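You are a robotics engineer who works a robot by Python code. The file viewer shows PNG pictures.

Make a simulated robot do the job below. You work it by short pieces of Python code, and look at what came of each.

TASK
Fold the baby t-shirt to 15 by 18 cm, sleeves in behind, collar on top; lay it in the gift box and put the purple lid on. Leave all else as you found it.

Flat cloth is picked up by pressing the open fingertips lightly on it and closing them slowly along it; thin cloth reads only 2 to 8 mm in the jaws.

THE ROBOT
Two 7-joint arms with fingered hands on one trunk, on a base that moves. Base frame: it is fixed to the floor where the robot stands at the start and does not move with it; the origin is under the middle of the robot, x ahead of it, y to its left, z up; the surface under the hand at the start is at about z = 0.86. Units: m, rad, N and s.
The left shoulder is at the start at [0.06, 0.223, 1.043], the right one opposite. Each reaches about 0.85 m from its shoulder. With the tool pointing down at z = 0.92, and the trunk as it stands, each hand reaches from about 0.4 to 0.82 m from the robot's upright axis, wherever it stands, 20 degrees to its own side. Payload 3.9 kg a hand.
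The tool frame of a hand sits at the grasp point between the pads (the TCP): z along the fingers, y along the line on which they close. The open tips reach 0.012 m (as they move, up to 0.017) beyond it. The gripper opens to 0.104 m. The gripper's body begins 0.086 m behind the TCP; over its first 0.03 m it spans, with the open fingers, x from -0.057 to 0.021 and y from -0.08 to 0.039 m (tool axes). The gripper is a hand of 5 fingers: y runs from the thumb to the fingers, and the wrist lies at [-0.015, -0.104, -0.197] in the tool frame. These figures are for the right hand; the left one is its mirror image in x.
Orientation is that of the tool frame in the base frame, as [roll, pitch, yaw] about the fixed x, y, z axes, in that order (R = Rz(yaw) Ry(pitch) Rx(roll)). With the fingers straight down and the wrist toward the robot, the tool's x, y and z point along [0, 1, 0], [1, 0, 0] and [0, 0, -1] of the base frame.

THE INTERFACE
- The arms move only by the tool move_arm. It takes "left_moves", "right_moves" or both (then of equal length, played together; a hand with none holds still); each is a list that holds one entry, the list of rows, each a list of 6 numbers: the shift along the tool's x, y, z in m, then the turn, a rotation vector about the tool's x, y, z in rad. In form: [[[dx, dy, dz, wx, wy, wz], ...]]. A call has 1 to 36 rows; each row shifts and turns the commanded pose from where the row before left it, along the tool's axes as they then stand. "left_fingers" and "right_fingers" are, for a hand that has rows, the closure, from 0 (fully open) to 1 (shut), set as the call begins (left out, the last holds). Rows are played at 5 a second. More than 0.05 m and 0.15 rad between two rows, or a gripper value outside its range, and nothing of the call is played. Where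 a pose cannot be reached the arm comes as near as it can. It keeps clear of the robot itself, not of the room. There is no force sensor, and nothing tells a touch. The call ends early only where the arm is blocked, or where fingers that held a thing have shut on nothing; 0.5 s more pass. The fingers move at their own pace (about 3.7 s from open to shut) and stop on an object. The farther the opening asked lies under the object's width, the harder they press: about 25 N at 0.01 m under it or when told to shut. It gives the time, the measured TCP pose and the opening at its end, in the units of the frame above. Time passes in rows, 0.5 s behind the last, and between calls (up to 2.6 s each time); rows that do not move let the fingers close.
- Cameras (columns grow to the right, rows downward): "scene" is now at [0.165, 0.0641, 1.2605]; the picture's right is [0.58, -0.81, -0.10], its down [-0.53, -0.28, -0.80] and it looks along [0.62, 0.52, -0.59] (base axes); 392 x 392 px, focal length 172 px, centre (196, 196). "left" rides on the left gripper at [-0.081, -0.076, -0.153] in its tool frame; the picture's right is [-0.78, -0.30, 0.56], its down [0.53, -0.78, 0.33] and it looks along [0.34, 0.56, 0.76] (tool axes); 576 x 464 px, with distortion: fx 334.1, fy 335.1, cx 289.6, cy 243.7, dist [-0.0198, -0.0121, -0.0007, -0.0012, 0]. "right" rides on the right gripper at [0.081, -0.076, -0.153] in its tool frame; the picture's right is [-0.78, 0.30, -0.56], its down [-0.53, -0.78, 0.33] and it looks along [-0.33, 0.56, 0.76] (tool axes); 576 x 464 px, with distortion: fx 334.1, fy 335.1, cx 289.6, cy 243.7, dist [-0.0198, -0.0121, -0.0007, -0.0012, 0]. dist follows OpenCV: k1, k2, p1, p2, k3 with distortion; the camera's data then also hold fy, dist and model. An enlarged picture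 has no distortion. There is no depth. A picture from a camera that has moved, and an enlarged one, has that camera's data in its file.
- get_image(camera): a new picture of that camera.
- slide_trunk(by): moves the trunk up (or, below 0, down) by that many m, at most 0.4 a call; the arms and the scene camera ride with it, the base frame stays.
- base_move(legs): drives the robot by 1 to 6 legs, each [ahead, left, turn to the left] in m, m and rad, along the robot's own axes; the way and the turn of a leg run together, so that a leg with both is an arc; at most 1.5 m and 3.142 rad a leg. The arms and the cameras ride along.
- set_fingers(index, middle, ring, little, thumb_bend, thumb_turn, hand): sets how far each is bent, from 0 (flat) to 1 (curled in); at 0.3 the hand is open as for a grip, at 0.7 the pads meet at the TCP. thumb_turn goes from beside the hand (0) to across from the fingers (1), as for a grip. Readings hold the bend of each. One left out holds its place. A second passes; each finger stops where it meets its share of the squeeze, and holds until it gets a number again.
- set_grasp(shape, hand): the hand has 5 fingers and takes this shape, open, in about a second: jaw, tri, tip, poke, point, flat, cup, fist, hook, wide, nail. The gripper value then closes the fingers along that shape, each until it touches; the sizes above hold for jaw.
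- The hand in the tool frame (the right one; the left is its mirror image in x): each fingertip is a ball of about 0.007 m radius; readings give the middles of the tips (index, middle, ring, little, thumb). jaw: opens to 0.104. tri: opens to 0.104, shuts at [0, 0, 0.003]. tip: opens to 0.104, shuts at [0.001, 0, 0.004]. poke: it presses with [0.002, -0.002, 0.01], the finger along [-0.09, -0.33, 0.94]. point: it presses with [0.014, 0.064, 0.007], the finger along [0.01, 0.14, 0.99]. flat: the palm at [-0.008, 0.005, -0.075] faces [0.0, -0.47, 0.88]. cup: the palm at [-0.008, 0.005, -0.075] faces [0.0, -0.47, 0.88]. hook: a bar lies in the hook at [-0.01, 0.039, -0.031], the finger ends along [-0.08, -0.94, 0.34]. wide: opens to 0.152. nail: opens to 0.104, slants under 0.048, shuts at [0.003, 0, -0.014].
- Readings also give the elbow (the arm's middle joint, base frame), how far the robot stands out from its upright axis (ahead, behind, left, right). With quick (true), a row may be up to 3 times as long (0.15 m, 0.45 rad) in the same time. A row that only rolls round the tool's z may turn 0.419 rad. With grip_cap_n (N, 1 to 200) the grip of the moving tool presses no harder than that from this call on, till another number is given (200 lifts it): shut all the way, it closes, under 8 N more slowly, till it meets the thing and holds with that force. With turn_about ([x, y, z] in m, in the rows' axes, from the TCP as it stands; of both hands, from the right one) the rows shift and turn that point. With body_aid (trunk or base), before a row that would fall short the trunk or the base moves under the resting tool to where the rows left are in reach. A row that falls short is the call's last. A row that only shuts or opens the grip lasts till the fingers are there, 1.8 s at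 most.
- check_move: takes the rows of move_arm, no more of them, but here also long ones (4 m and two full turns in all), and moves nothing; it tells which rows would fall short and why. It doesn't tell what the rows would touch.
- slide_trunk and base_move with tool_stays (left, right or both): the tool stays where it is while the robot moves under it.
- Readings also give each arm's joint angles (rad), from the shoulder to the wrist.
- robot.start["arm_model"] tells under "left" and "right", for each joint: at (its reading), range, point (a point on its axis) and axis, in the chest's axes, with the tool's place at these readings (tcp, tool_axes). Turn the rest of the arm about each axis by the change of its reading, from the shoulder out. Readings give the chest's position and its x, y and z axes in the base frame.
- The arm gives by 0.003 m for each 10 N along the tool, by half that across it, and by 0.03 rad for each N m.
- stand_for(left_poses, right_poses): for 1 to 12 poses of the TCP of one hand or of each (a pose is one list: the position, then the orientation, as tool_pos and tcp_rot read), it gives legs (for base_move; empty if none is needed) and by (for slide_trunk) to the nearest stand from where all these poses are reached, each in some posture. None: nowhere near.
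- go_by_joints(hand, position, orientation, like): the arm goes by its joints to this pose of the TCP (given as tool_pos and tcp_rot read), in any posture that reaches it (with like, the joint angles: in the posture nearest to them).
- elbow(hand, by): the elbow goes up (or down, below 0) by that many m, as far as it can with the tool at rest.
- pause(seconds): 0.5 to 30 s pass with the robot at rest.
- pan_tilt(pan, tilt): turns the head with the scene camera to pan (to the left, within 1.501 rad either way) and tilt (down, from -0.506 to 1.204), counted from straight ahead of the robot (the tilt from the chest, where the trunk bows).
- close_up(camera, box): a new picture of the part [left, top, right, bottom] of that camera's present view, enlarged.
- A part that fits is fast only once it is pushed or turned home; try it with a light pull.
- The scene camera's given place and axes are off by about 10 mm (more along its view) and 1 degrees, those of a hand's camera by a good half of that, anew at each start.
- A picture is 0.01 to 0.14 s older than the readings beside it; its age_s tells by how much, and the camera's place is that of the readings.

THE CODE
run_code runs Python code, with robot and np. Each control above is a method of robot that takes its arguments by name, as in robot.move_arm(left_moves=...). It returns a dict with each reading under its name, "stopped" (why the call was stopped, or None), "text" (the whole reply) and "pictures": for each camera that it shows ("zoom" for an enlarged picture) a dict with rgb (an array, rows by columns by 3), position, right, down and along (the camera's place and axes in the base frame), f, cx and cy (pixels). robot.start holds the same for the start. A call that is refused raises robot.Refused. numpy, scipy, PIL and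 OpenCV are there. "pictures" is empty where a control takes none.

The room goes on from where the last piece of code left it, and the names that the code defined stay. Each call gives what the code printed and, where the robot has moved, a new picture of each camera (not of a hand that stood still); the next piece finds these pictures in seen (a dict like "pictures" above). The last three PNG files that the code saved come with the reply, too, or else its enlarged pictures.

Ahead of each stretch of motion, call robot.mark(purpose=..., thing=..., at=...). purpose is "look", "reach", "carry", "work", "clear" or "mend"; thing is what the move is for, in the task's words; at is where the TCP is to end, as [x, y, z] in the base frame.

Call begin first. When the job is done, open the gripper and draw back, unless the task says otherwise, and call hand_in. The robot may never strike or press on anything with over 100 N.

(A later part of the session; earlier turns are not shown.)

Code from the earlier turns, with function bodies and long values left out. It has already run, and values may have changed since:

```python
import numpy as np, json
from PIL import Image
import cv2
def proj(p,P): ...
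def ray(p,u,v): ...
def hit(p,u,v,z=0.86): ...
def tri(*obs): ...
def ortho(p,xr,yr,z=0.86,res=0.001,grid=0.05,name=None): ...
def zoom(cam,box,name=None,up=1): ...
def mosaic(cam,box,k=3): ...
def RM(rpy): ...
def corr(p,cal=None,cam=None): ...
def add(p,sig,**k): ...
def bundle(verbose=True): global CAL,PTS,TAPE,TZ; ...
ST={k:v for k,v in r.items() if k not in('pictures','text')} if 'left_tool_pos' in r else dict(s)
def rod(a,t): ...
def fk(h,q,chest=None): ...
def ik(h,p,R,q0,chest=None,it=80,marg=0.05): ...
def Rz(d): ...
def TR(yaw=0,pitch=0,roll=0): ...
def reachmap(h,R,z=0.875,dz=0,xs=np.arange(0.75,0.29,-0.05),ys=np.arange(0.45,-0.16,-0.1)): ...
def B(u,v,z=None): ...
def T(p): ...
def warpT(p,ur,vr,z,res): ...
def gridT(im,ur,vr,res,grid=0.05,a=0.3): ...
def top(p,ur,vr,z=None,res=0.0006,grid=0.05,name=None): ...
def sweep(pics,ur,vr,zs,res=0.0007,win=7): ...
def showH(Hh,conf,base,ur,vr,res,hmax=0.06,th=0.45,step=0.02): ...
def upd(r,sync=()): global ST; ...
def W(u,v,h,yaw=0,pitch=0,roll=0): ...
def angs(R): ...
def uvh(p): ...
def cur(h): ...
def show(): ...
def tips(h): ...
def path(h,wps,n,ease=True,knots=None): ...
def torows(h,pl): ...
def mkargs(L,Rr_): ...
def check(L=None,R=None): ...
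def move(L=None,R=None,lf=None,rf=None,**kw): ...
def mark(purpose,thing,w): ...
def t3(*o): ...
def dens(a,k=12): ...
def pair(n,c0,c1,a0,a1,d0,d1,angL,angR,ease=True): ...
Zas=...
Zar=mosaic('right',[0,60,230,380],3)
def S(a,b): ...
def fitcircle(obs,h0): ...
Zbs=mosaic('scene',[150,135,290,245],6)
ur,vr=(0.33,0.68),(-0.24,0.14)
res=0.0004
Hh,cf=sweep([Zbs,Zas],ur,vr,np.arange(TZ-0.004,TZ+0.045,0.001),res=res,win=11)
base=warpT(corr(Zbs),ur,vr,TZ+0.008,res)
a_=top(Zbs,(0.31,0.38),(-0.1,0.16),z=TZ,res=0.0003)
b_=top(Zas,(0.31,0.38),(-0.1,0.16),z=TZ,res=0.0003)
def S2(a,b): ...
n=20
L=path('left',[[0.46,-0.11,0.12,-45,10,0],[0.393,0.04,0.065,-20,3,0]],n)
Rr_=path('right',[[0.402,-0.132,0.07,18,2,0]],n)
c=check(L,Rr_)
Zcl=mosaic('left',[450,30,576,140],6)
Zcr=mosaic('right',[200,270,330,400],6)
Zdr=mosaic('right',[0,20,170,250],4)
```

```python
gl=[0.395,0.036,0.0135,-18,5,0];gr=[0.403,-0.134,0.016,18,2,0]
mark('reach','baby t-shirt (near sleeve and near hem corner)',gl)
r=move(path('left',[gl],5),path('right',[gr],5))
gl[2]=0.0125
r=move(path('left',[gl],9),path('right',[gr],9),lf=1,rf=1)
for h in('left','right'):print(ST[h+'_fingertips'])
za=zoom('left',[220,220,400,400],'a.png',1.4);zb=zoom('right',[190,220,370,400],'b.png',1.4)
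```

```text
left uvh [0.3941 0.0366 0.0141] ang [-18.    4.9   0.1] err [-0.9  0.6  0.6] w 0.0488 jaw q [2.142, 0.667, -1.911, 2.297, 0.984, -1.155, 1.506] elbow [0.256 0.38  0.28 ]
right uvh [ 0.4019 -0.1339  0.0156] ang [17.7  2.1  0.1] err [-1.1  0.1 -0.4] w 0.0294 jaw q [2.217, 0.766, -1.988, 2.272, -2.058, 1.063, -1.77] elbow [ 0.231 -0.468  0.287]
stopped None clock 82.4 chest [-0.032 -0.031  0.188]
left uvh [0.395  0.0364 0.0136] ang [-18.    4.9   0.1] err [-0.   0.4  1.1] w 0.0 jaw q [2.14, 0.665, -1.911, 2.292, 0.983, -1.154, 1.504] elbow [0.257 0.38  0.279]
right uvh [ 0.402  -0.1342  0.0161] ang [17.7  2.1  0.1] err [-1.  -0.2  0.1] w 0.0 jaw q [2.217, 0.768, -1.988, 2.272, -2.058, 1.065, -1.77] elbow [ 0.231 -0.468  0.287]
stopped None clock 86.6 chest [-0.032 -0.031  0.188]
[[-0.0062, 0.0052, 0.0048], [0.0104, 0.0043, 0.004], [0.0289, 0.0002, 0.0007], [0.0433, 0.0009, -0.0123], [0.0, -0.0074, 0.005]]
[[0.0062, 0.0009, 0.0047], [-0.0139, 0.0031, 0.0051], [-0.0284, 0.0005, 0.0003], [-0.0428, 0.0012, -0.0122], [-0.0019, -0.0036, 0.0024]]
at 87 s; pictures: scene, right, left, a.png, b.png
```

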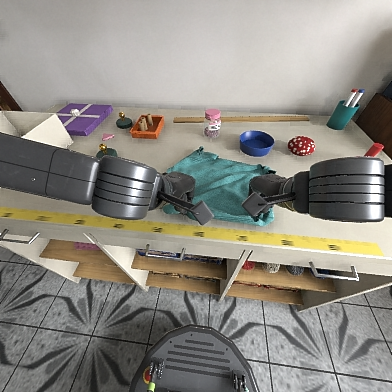

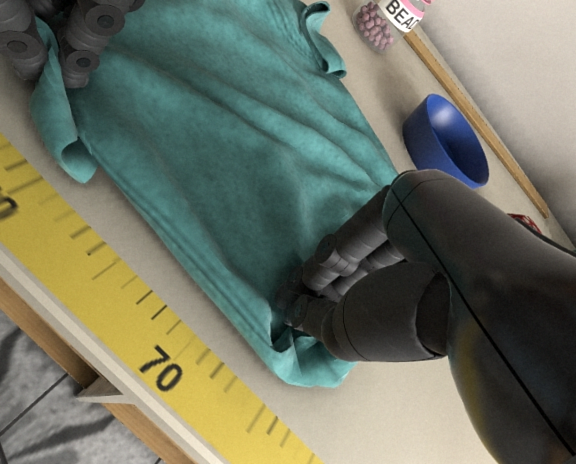

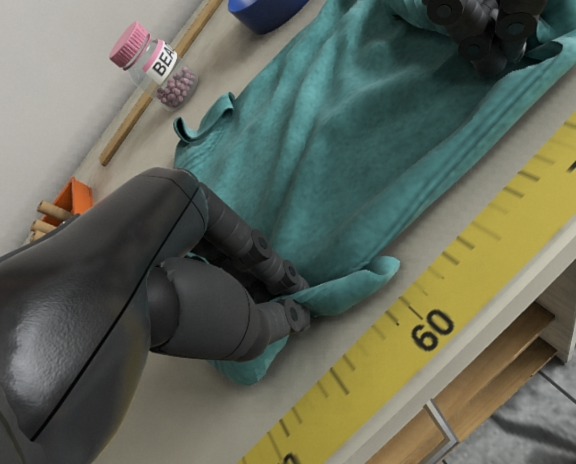

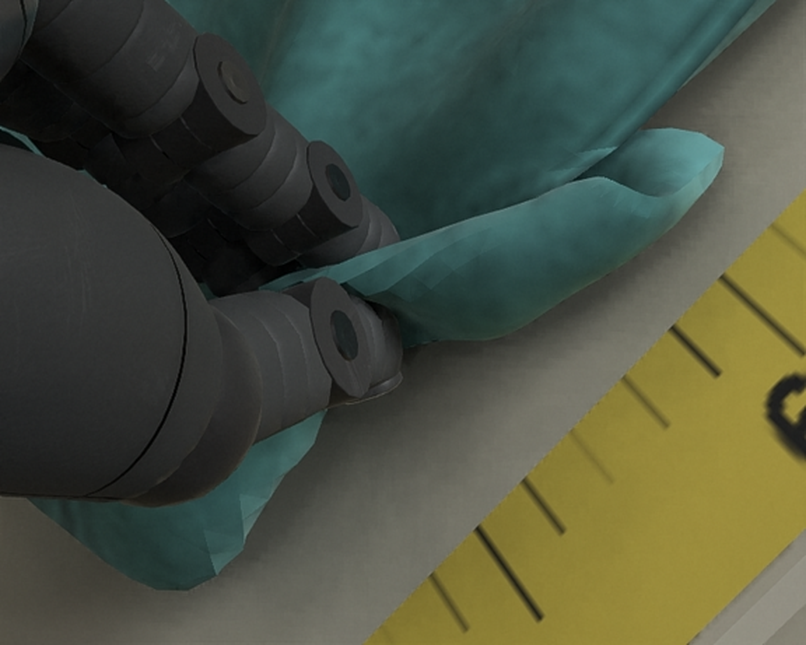

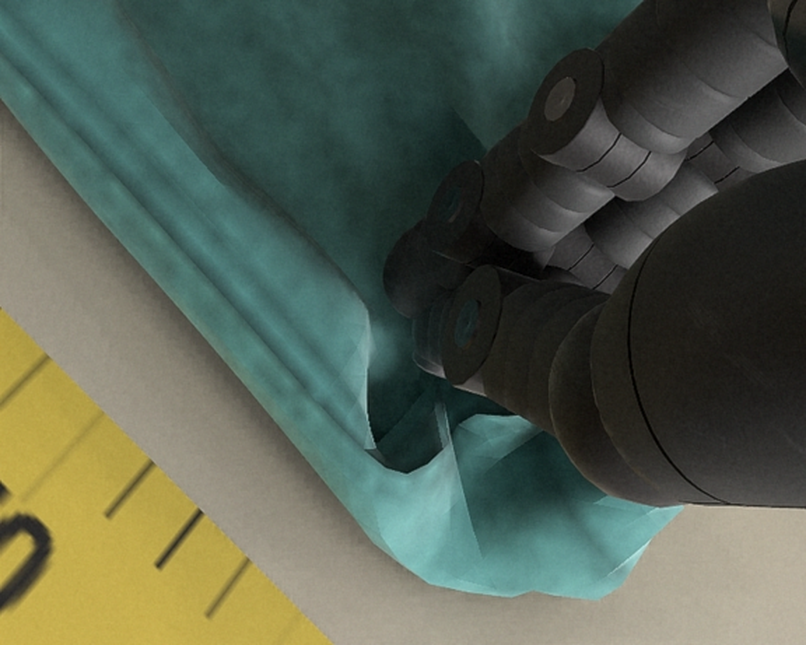

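```python
n=9
L=path('left',[[0.385,0.037,0.03,-18,3,0],[0.362,0.04,0.035,-16,0,0]],n);Rr_=path('right',[[0.392,-0.142,0.034,18,2,0],[0.362,-0.168,0.036,16,0,0]],n)
mark('work','baby t-shirt (pull the near side straight)',L[-1])
r=move(L,Rr_)
for h in('left','right'):print(ST[h+'_fingertips'])
za=zoom('left',[220,0,576,400],'a.png',1.6);zb=zoom('right',[190,220,370,400],'b.png',1.4)
Zs=mosaic('scene',[150,135,290,245],6);top(Zs,(0.31,0.68),(-0.24,0.16),res=0.0004,name='c.png',z=TZ+0.004);
```

```text
left uvh [0.3619 0.0397 0.0354] ang [-16.2   0.2  -0. ] err [-0.1 -0.3  0.4] w 0.0 jaw q [2.211, 0.665, -1.848, 2.337, 1.18, -1.229, 1.503] elbow [0.249 0.38  0.298]
right uvh [ 0.3615 -0.1683  0.0353] ang [16.1  0.1  0.2] err [-0.5 -0.3 -0.7] w 0.0 jaw q [2.304, 0.913, -1.967, 2.402, -1.943, 1.134, -1.819] elbow [ 0.192 -0.502  0.289]
stopped None clock 88.9 chest [-0.032 -0.031  0.188]
[[-0.0062, 0.0052, 0.0048], [0.0104, 0.0043, 0.004], [0.0289, 0.0002, 0.0007], [0.0433, 0.0009, -0.0123], [0.0, -0.0074, 0.005]]
[[0.0062, 0.0009, 0.0047], [-0.0139, 0.0031, 0.0051], [-0.0284, 0.0005, 0.0003], [-0.0428, 0.0012, -0.0122], [-0.0019, -0.0036, 0.0024]]
at 89 s; pictures: scene, right, left, a.png, b.png, c.png
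```

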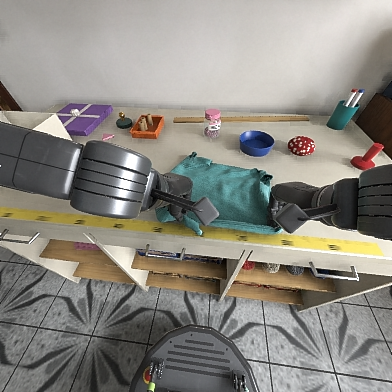

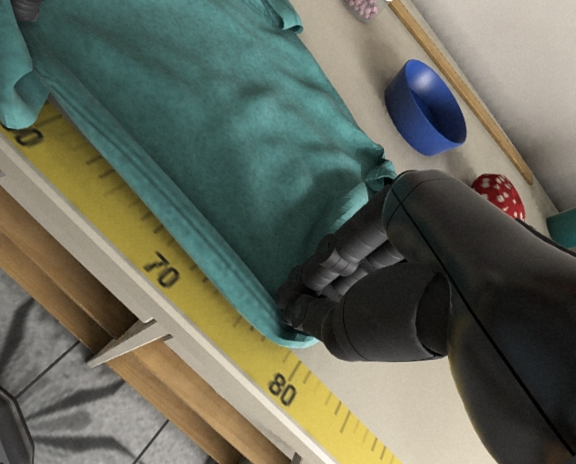

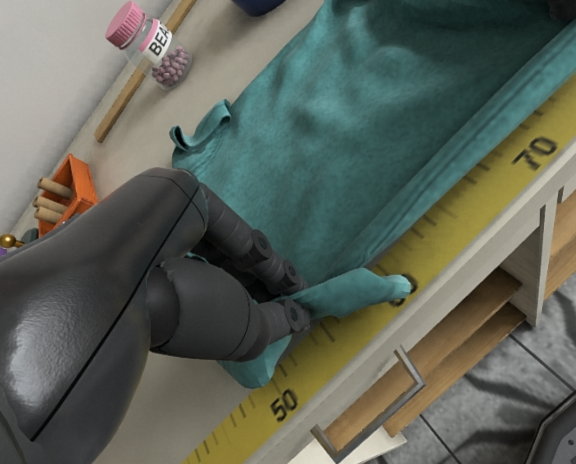

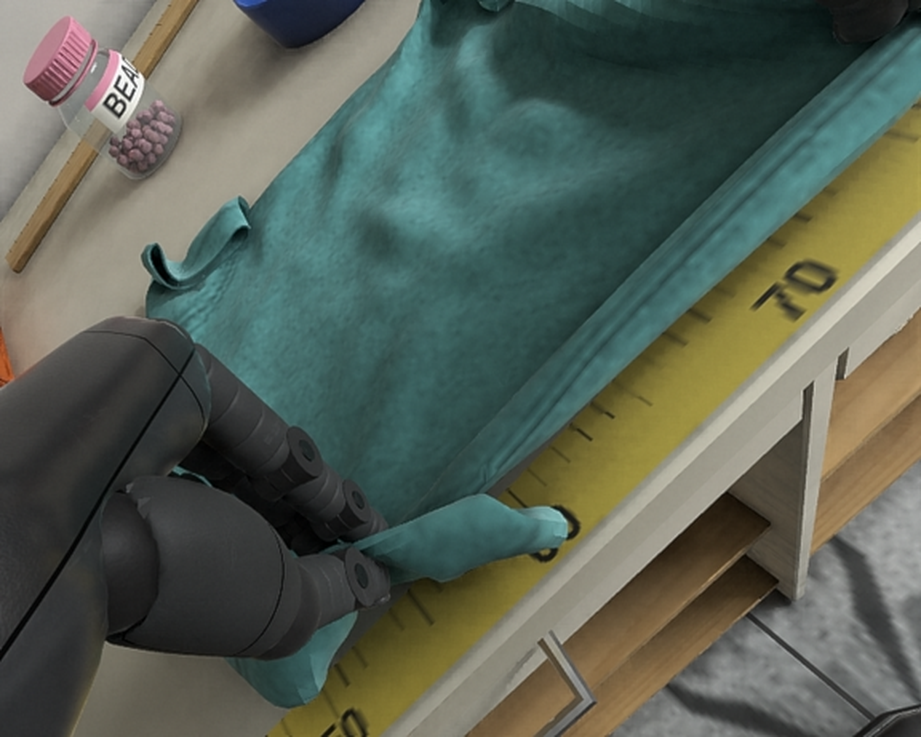

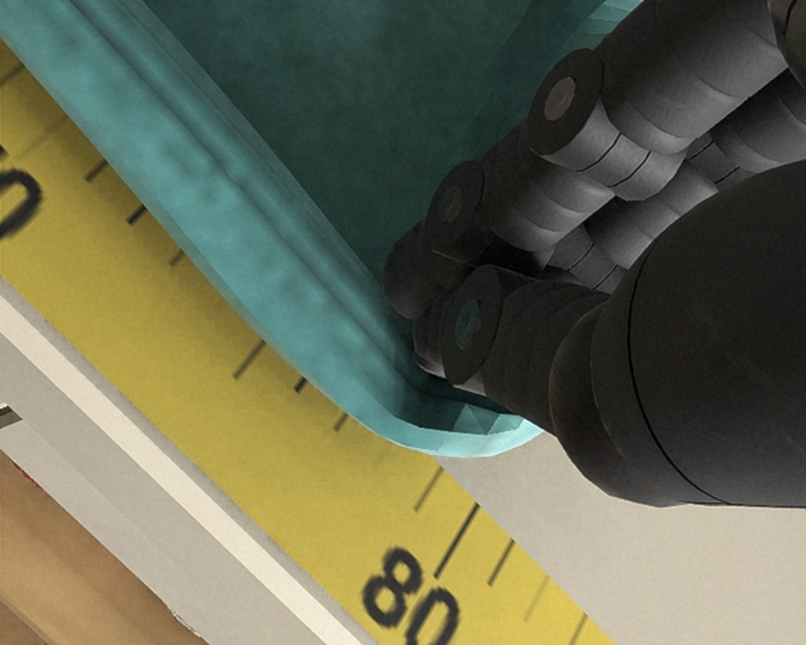

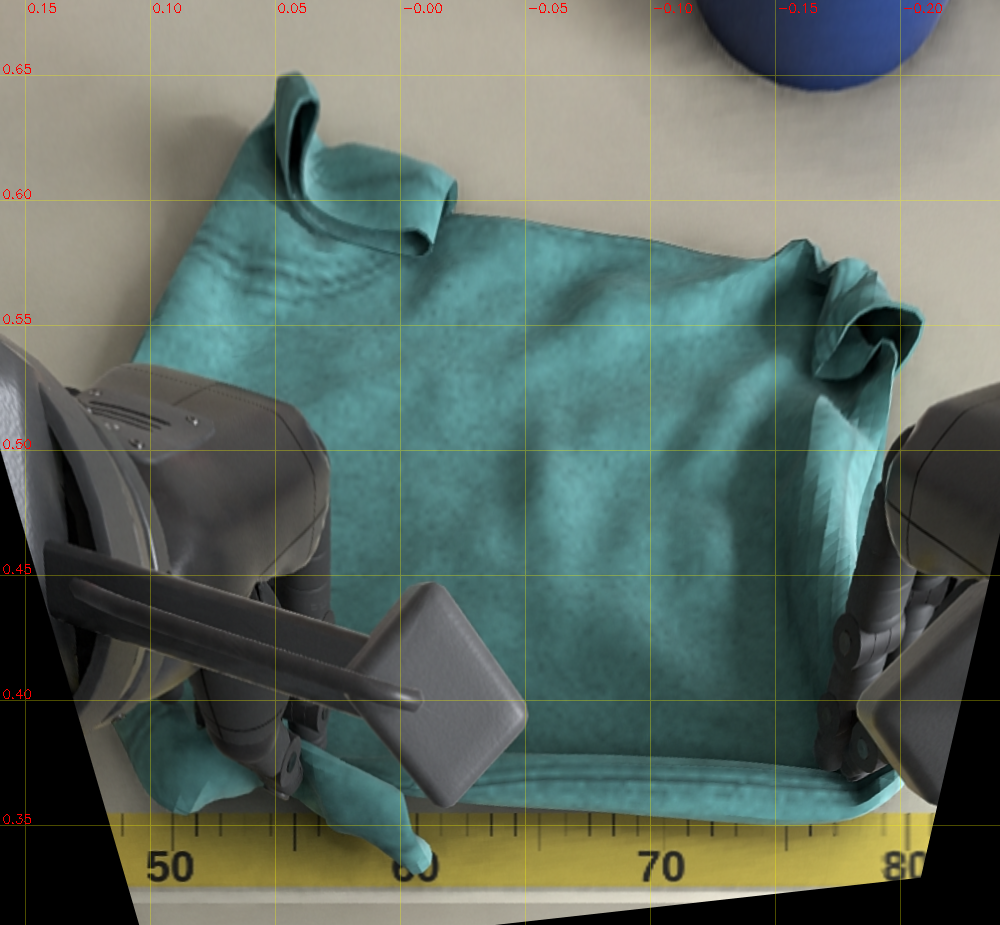

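```python
n=12;kn=[0,0.35,0.7,1]
L=path('left',[[0.395,0.036,0.05,-18,-6,0],[0.432,0.030,0.038,-20,-15,0],[0.450,0.027,0.020,-22,-22,0]],n,knots=kn)
Rr_=path('right',[[0.378,-0.171,0.043,12,-6,0],[0.400,-0.174,0.034,8,-15,0],[0.413,-0.176,0.020,5,-22,0]],n,knots=kn)
c=check(L,Rr_)
if 'every row is in reach' in c['text']:
    mark('work','baby t-shirt (fold the near side in)',L[-1])
    r=move(L,Rr_)
    Zs=mosaic('scene',[150,135,290,245],6);top(Zs,(0.31,0.68),(-0.24,0.16),res=0.0004,name='c.png',z=TZ+0.004)
    Zr=mosaic('right',[0,0,400,400],2);Zl=mosaic('left',[176,0,576,420],2)
    top(Zr,(0.31,0.68),(-0.24,0.16),res=0.0005,name='a.png',z=TZ+0.004);top(Zl,(0.31,0.68),(-0.24,0.16),res=0.0005,name='b.png',z=TZ+0.004)
```

```text
every row is in reach
left fingertips at the last pose, as now bent (base frame): [[0.436, 0.113, 0.876], [0.439, 0.13, 0.877], [0.439, 0.147, 0.883], [0.447, 0.161, 0.893], [0.426, 0.121, 0.882]]
right fingertips at the last pose, as now bent (base frame): [[0.438, -0.082, 0.878], [0.444, -0.1, 0.877], [0.448, -0.114, 0.882], [0.458, -0.127, 0.893], [0.437, -0.09, 0.881]]
left uvh [0.4499 0.0264 0.0205] ang [-22.  -21.9   0. ] err [-0.1 -0.6  0.5] w 0.0 jaw q [2.103, 0.447, -1.847, 1.67, 1.684, -1.243, 0.819] elbow [0.293 0.316 0.281]
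right uvh [ 0.4124 -0.1767  0.0194] ang [  5.1 -21.8   0.2] err [-0.6 -0.7 -0.6] w 0.0 jaw q [2.231, 0.714, -1.972, 1.936, -1.496, 1.248, -2.049] elbow [ 0.24  -0.454  0.294]
stopped None clock 92.8 chest [-0.031 -0.031  0.187]
at 96 s; pictures: scene, right, left, c.png, a.png, b.png
```

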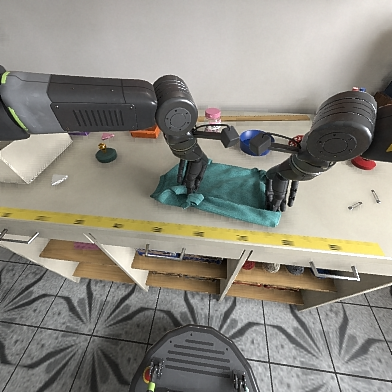

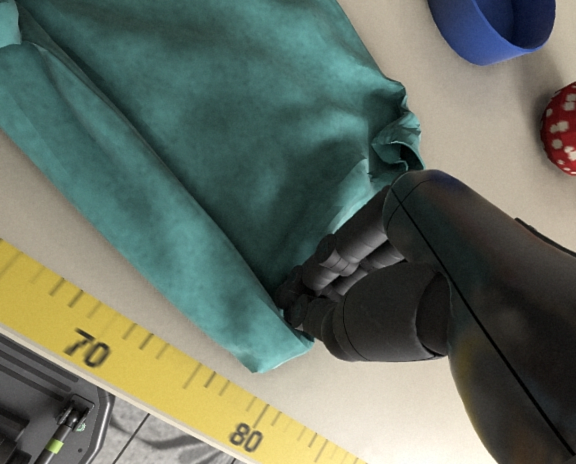

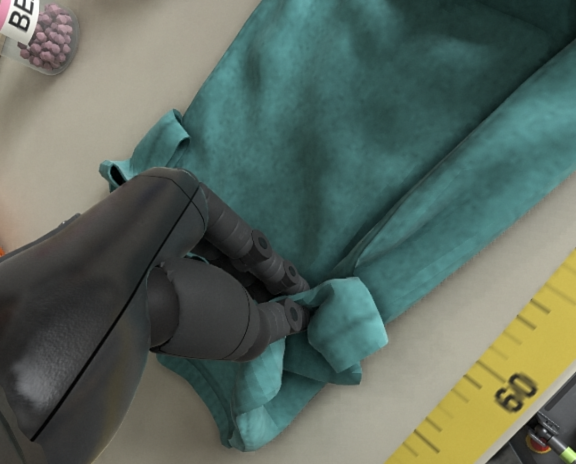

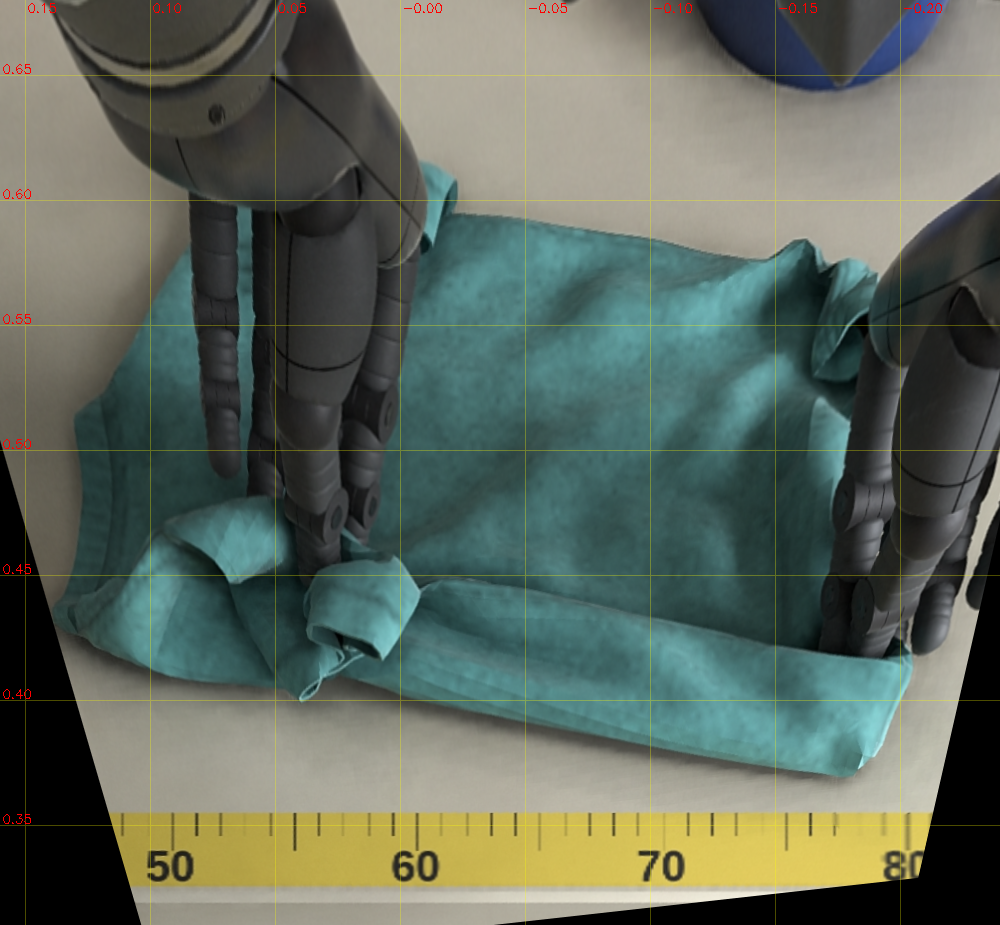

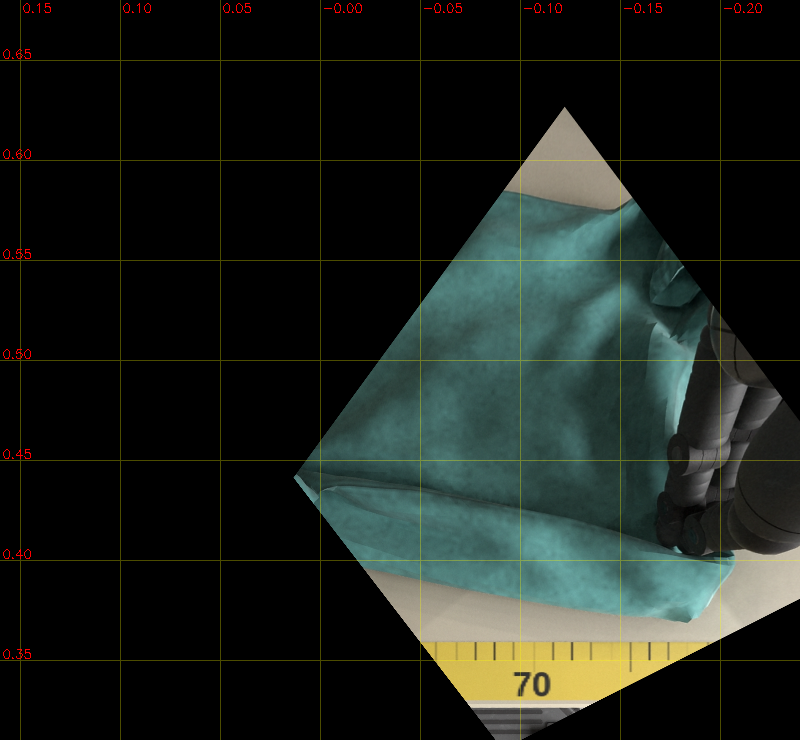

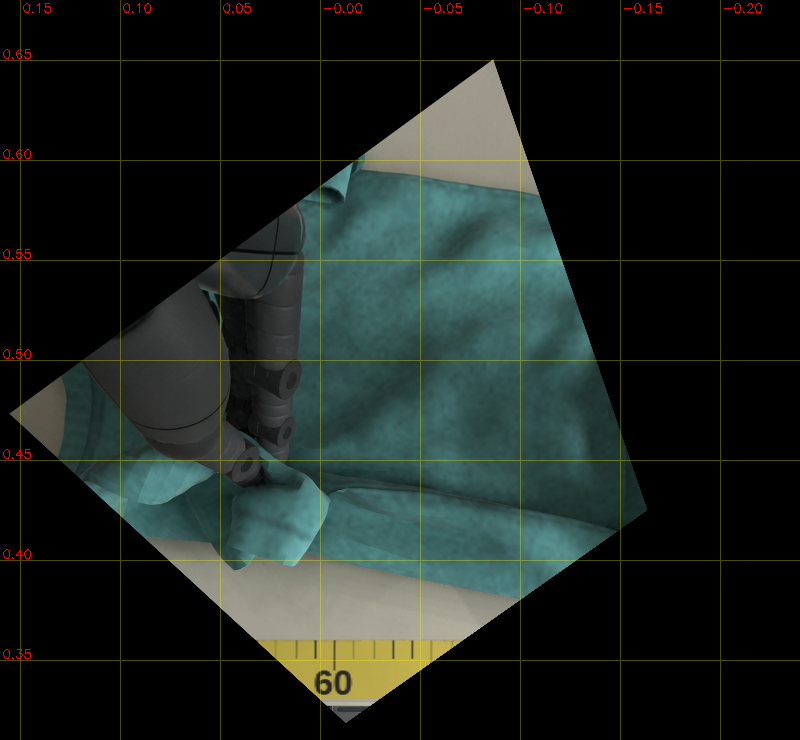

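```python
L=path('left',[[0.440,0.029,0.018,-22,-22,0]],3);Rr_=path('right',[[0.419,-0.177,0.017,5,-22,0]],3)
mark('work','baby t-shirt (fold the near side in)',L[-1])
r=move(L,Rr_)
n=14;kn=[0,0.4,0.6,1]
L=path('left',[[0.450,0.025,0.021,-22,-18,0],[0.452,0.026,0.045,-22,-12,0],[0.44,0.05,0.10,-22,0,0]],n,knots=kn,ease=False)
Rr_=path('right',[[0.430,-0.176,0.020,5,-18,0],[0.433,-0.177,0.045,5,-12,0],[0.50,-0.19,0.10,8,0,0]],n,knots=kn,ease=False)
mark('clear','baby t-shirt (let go of the near side)',L[-1])
r=move(L,Rr_,lf=0.68,rf=0.7)
Zs=mosaic('scene',[140,135,290,245],6);top(Zs,(0.33,0.68),(-0.24,0.16),res=0.0004,name='c.png',z=TZ+0.004)
Zl=mosaic('left',[140,240,420,464],3);Image.fromarray(Zl['rgb']).save('a.png')
Zr=mosaic('right',[60,160,380,464],3);Image.fromarray(Zr['rgb']).save('b.png')
```

```text
left uvh [0.4404 0.0283 0.0179] ang [-22.  -21.9   0. ] err [ 0.4 -0.7 -0.1] w 0.0 jaw q [2.107, 0.464, -1.848, 1.716, 1.672, -1.239, 0.848] elbow [0.291 0.322 0.281]
right uvh [ 0.4182 -0.1776  0.0165] ang [  5.1 -21.9   0.2] err [-0.8 -0.6 -0.5] w 0.0 jaw q [2.218, 0.709, -1.974, 1.915, -1.501, 1.244, -2.063] elbow [ 0.242 -0.453  0.292]
stopped None clock 96.7 chest [-0.031 -0.031  0.187]
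left uvh [0.44   0.0498 0.1007] ang [-22.    0.    0.2] err [ 0.  -0.2  0.7] w 0.0354 jaw q [2.271, 0.688, -1.792, 2.012, 1.436, -1.131, 1.025] elbow [0.239 0.385 0.31 ]
right uvh [ 0.4994 -0.1907  0.1004] ang [ 7.9  0.  -0. ] err [-0.6 -0.7  0.4] w 0.0296 jaw q [2.328, 0.761, -1.943, 1.862, -1.705, 1.114, -2.124] elbow [ 0.219 -0.466  0.312]
stopped None clock 99.9 chest [-0.031 -0.031  0.187]
at 100 s; pictures: scene, right, left, c.png, a.png, b.png
```

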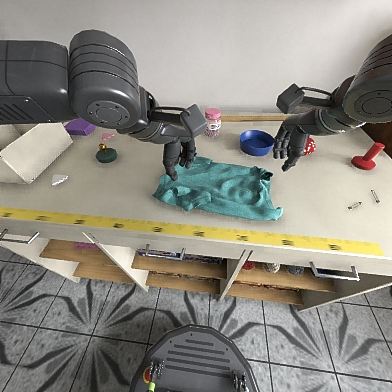

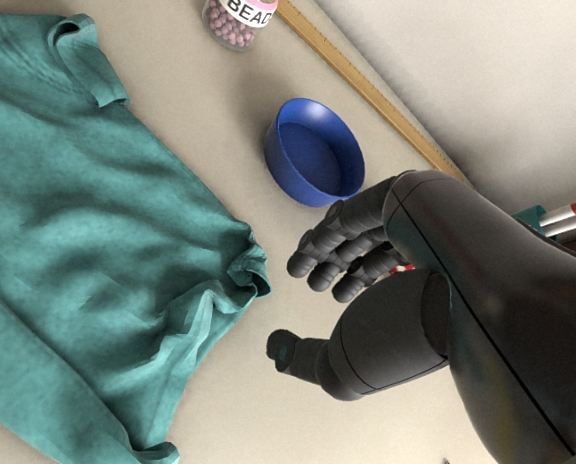

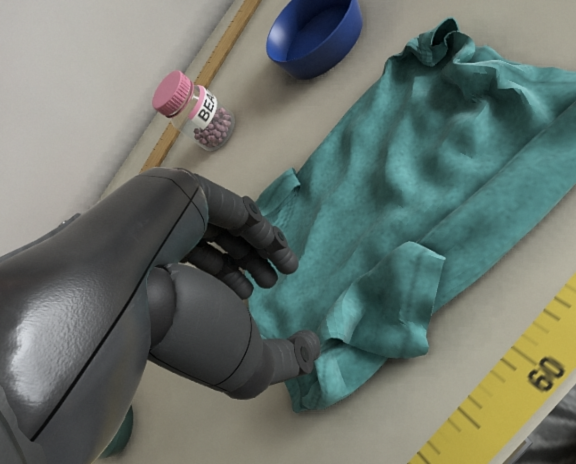

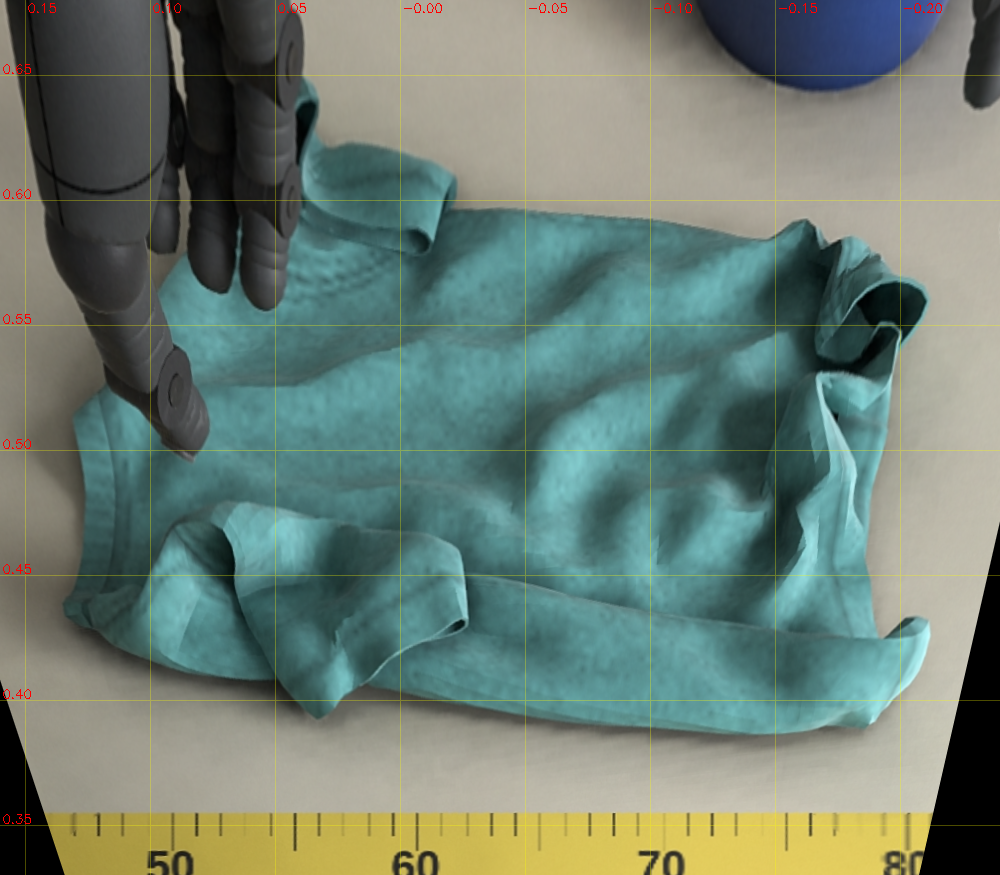

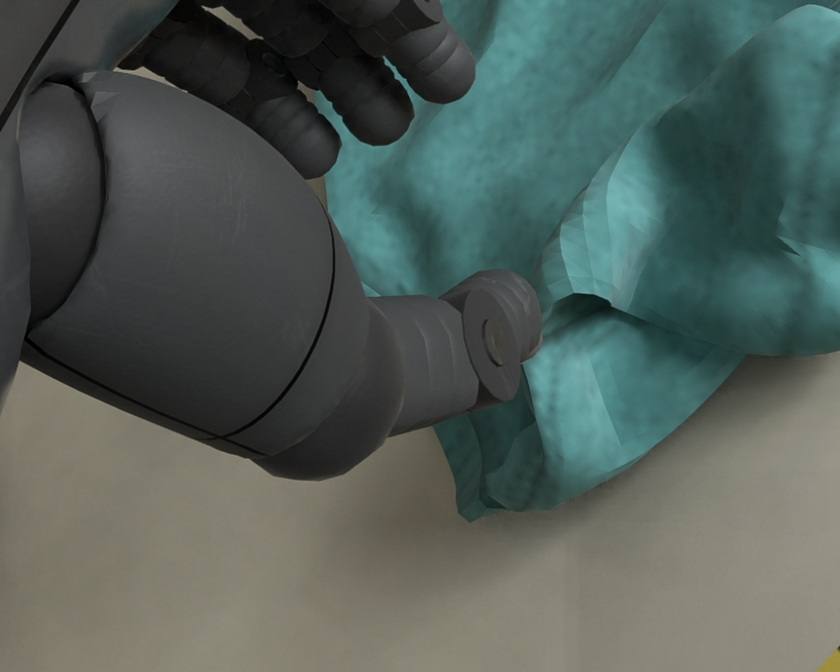

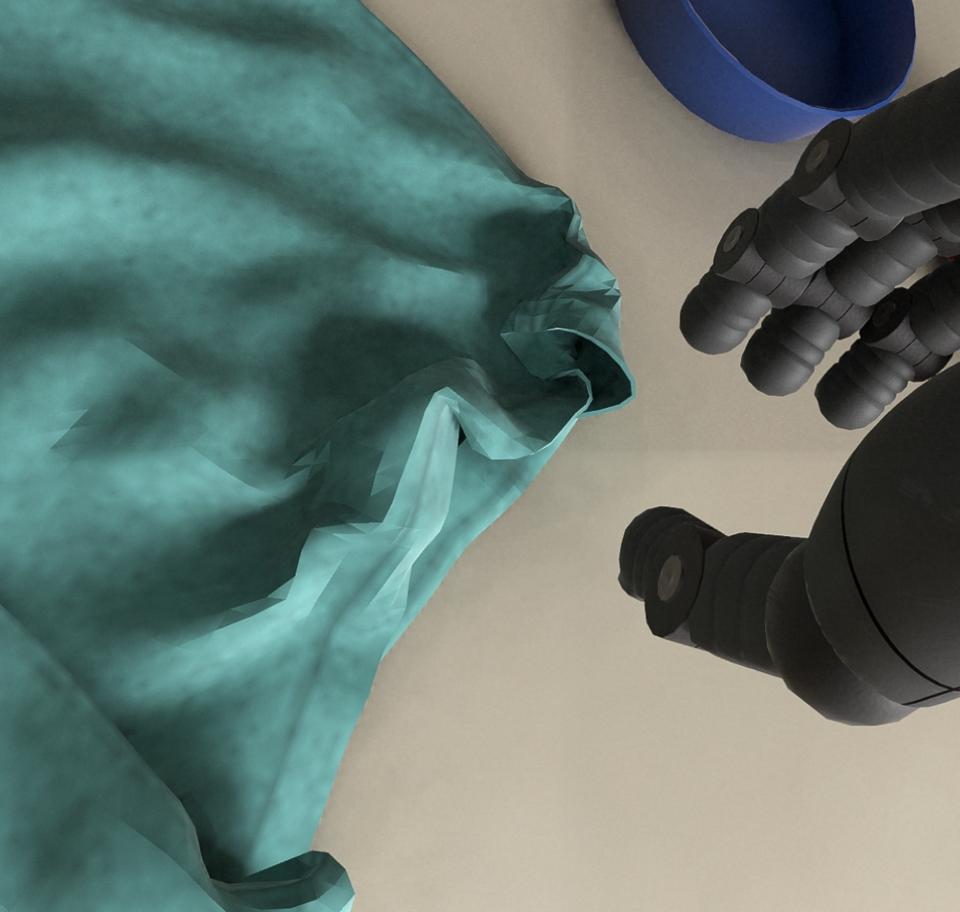

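```python
Zl=mosaic('left',[280,200,480,420],4);Image.fromarray(Zl['rgb']).save('a.png')
Zs2=mosaic('scene',[148,165,214,225],6);Image.fromarray(Zs2['rgb']).resize((990,900),Image.LANCZOS).save('b.png')
ur,vr=(0.36,0.54),(-0.06,0.15);res=0.00025
Hh,cf=sweep([Zl,Zs2],ur,vr,np.arange(TZ-0.002,TZ+0.045,0.001),res=res,win=13)
base=warpT(corr(Zl),ur,vr,TZ+0.012,res)
Image.fromarray(showH(cv2.medianBlur(Hh.astype(np.float32),5),cf,base,ur,vr,res,hmax=0.035,th=0.45,step=0.0075)).save('c.png')
```

```text
at 100 s; pictures: a.png, b.png, c.png
```

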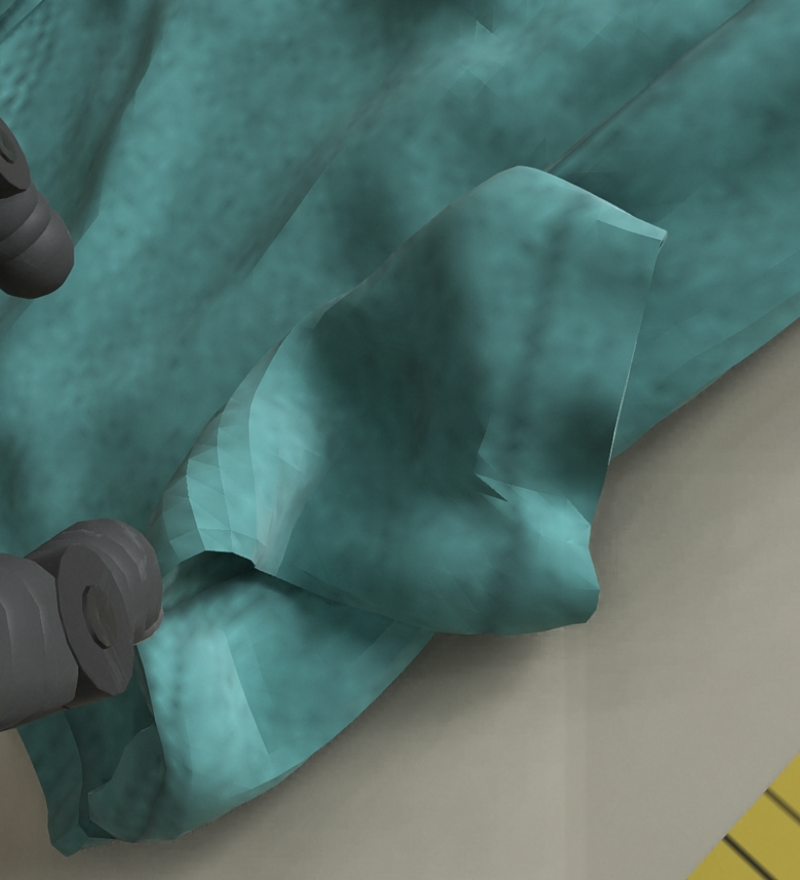

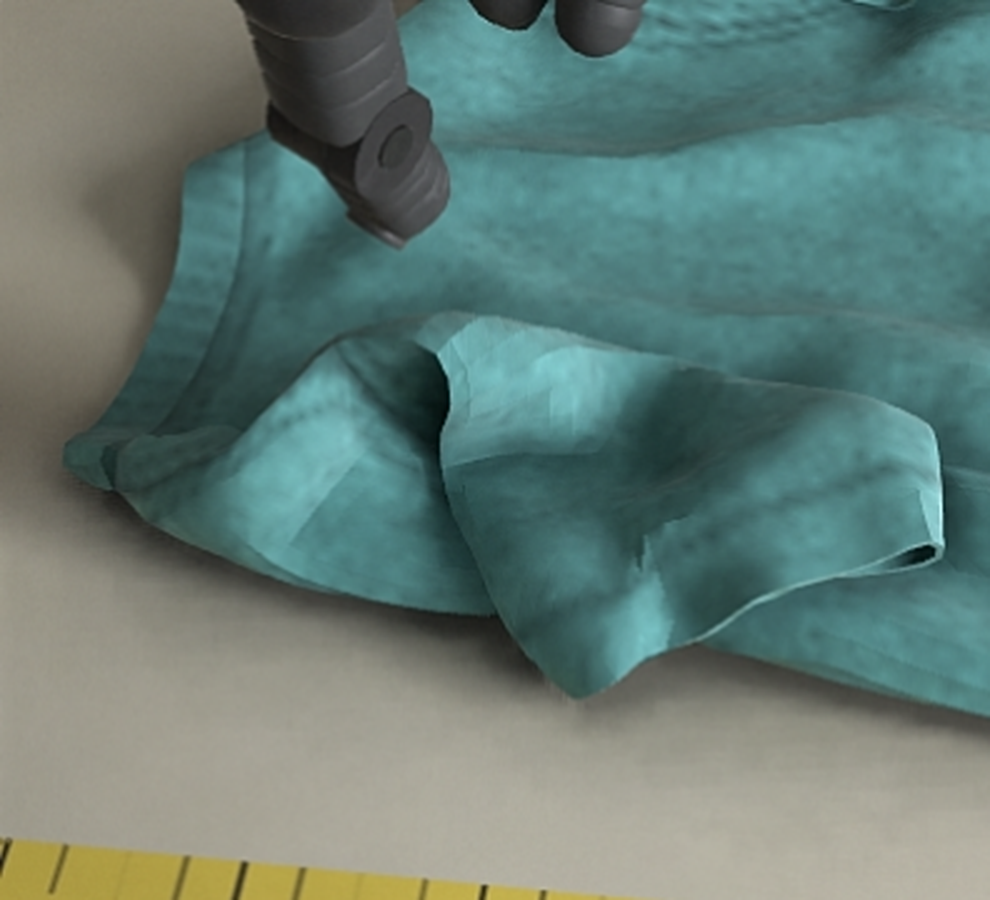

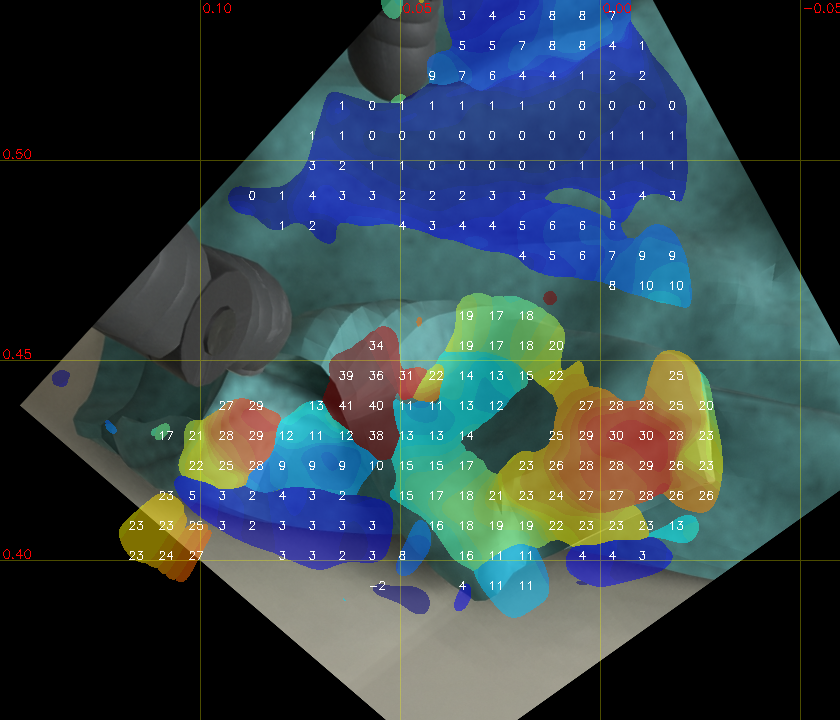

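```python
gl=[0.404,0.021,0.0155,-8,8,0]
mark('reach','baby t-shirt (near cuff)',gl)
r=move(path('left',[[0.408,0.025,0.05,-12,6,0],gl],8))
r=move(path('left',[gl],7),lf=1)
print(ST['left_fingertips'])
za=zoom('left',[220,220,400,400],'a.png',1.2)
L=path('left',[[0.42,0.02,0.045,-10,3,0],[0.465,0.016,0.052,-14,-6,0],[0.497,0.012,0.028,-18,-15,0]],11,knots=[0,0.3,0.68,1])
mark('work','baby t-shirt (turn the near sleeve in)',L[-1])
r=move(L)
Zs=mosaic('scene',[140,135,290,245],6);top(Zs,(0.33,0.68),(-0.24,0.16),res=0.0004,name='c.png',z=TZ+0.004)
zb=zoom('left',[140,220,440,464],'b.png',1.4)
```

```text
left uvh [0.4047 0.0205 0.0156] ang [-8.1  8.1 -0.1] err [ 0.7 -0.5  0.1] w 0.0354 jaw q [2.142, 0.539, -1.911, 2.272, 0.929, -1.306, 1.752] elbow [0.277 0.344 0.287]
right uvh [ 0.4991 -0.1907  0.0999] ang [ 7.9  0.  -0. ] err [-0.9 -0.7 -0.1] w 0.0296 jaw q [2.328, 0.761, -1.944, 1.866, -1.707, 1.112, -2.121] elbow [ 0.219 -0.466  0.312]
stopped None clock 101.9 chest [-0.031 -0.031  0.188]
left uvh [0.4046 0.0207 0.0162] ang [-8.1  8.1 -0.1] err [ 0.6 -0.3  0.7] w 0.0 jaw q [2.143, 0.539, -1.909, 2.272, 0.93, -1.306, 1.751] elbow [0.277 0.344 0.287]
right uvh [ 0.4991 -0.1907  0.1   ] ang [ 7.9  0.  -0. ] err [-0.9 -0.7  0. ] w 0.0296 jaw q [2.328, 0.761, -1.944, 1.864, -1.707, 1.112, -2.122] elbow [ 0.219 -0.466  0.312]
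stopped None clock 105.5 chest [-0.031 -0.031  0.188]
[[-0.0067, 0.0049, 0.0049], [0.0099, 0.0021, 0.0053], [0.0282, -0.0003, -0.0002], [0.0429, 0.0019, -0.0116], [-0.0007, -0.0069, 0.0039]]
left uvh [0.4977 0.0119 0.0282] ang [-17.8 -14.9   0.1] err [ 0.7 -0.1  0.2] w 0.0 jaw q [2.089, 0.4, -1.836, 1.567, 1.59, -1.187, 0.869] elbow [0.3   0.302 0.278]
right uvh [ 0.4993 -0.1908  0.0997] ang [7.9 0.  0.1] err [-0.7 -0.8 -0.3] w 0.0296 jaw q [2.332, 0.763, -1.943, 1.868, -1.707, 1.114, -2.121] elbow [ 0.219 -0.466  0.312]
stopped None clock 109.0 chest [-0.03  -0.031  0.187]
at 112 s; pictures: scene, left, a.png, c.png, b.png
```

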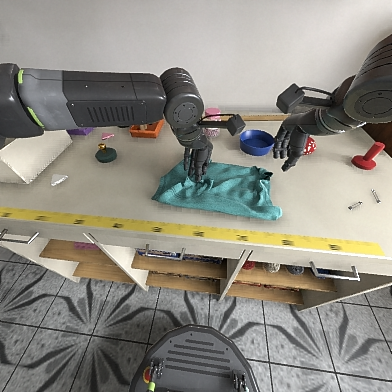

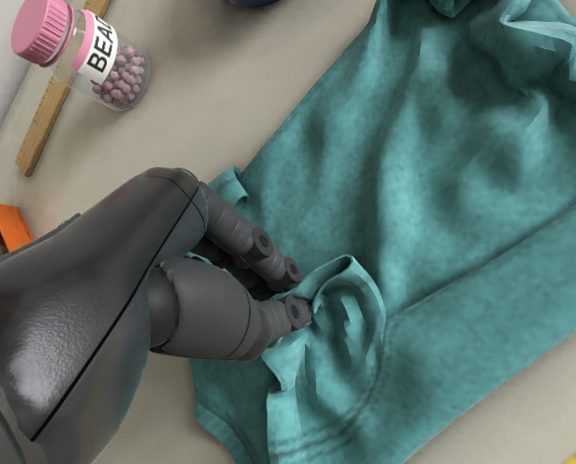

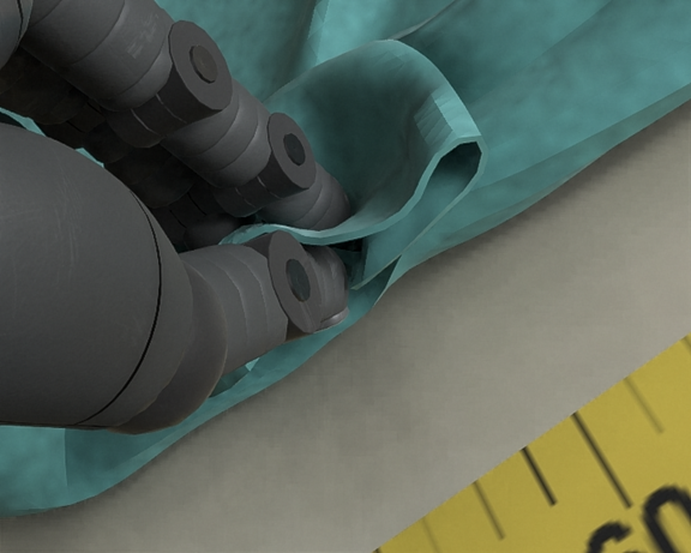

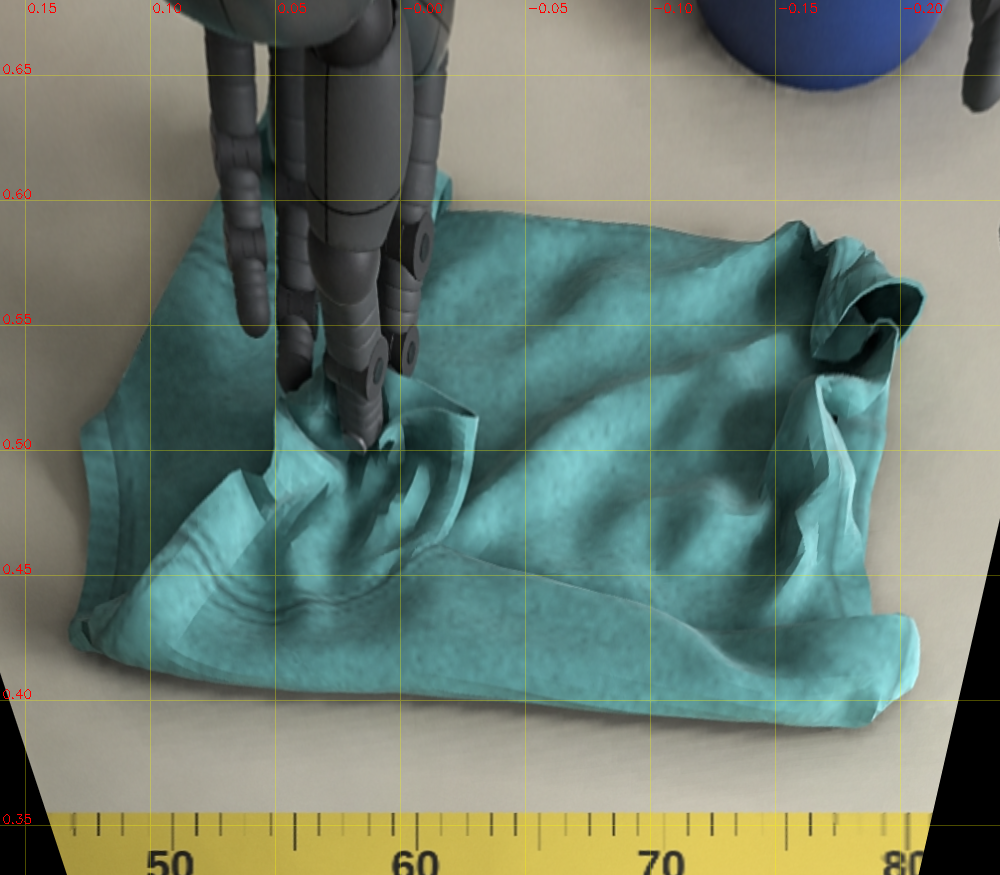

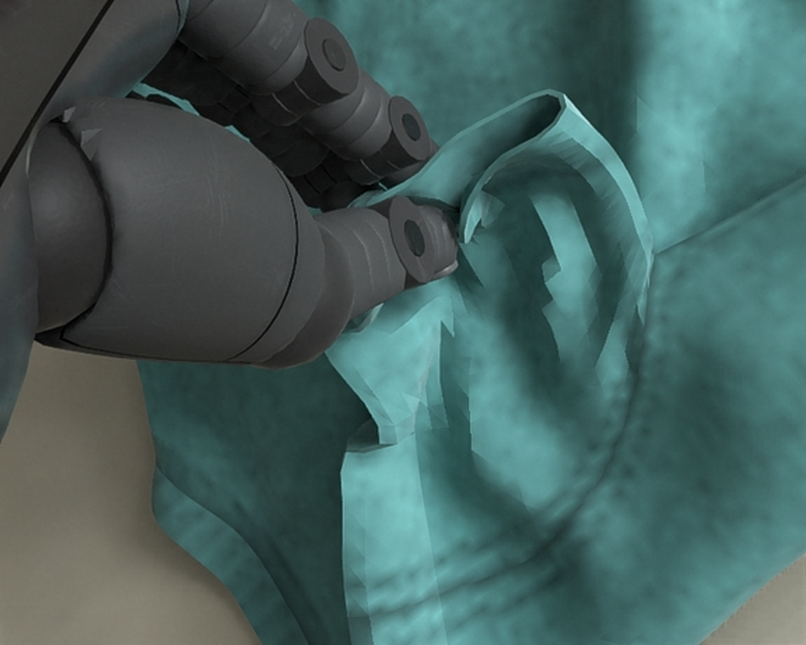

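```python
n=15
L=path('left',[[0.505,0.012,0.032,-18,-13,0],[0.52,0.018,0.065,-18,-5,0],[0.612,0.04,0.075,-20,3,0]],n,knots=[0,0.3,0.52,1],ease=False)
Rr_=path('right',[[0.50,-0.19,0.10,8,0,0],[0.572,-0.168,0.07,10,8,0]],n,knots=[0,0.4,1])
c=check(L,Rr_)
if 'every row is in reach' in c['text']:
    mark('reach','baby t-shirt (far cuff and far hem corner)',L[-1])
    r=move(L,Rr_,lf=0.66,rf=0.68)
    print(tips('left').round(4),tips('right').round(4))
    Zs=mosaic('scene',[140,135,290,245],6);top(Zs,(0.36,0.68),(-0.24,0.16),res=0.0004,name='c.png',z=TZ+0.004)
    Zl=mosaic('left',[230,200,400,400],4);Image.fromarray(Zl['rgb']).save('a.png')
    Zr=mosaic('right',[180,220,350,400],4);Image.fromarray(Zr['rgb']).save('b.png')
```

```text
every row is in reach
left fingertips at the last pose, as now bent (base frame): [[0.594, 0.158, 0.933], [0.594, 0.176, 0.933], [0.594, 0.194, 0.938], [0.597, 0.208, 0.95], [0.583, 0.166, 0.935]]
right fingertips at the last pose, as now bent (base frame): [[0.613, -0.032, 0.932], [0.62, -0.048, 0.932], [0.625, -0.063, 0.936], [0.631, -0.077, 0.948], [0.573, -0.054, 0.926]]
left uvh [0.6118 0.0402 0.0761] ang [-19.8   3.    0.1] err [-0.2  0.2  1.1] w 0.036 jaw q [2.065, 0.438, -1.801, 1.351, 1.457, -0.96, 0.667] elbow [0.297 0.313 0.272]
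right uvh [ 0.5716 -0.1686  0.0698] ang [9.9 7.9 0.2] err [-0.4 -0.6 -0.2] w 0.0319 jaw q [2.187, 0.663, -1.951, 1.707, -1.911, 0.932, -2.089] elbow [ 0.253 -0.441  0.289]
stopped None clock 116.1 chest [-0.03  -0.031  0.187]
[[0.6336 0.0264 0.0737]
 [0.6391 0.042  0.0732]
 [0.6457 0.0576 0.0778]
 [0.6505 0.0705 0.09  ]
 [0.5876 0.0489 0.0715]] [[ 0.5948 -0.1585  0.0689]
 [ 0.5977 -0.1756  0.0691]
 [ 0.5997 -0.1908  0.0728]
 [ 0.6026 -0.2072  0.0847]
 [ 0.5484 -0.1726  0.0629]]
at 116 s; pictures: scene, right, left, c.png, a.png, b.png
```

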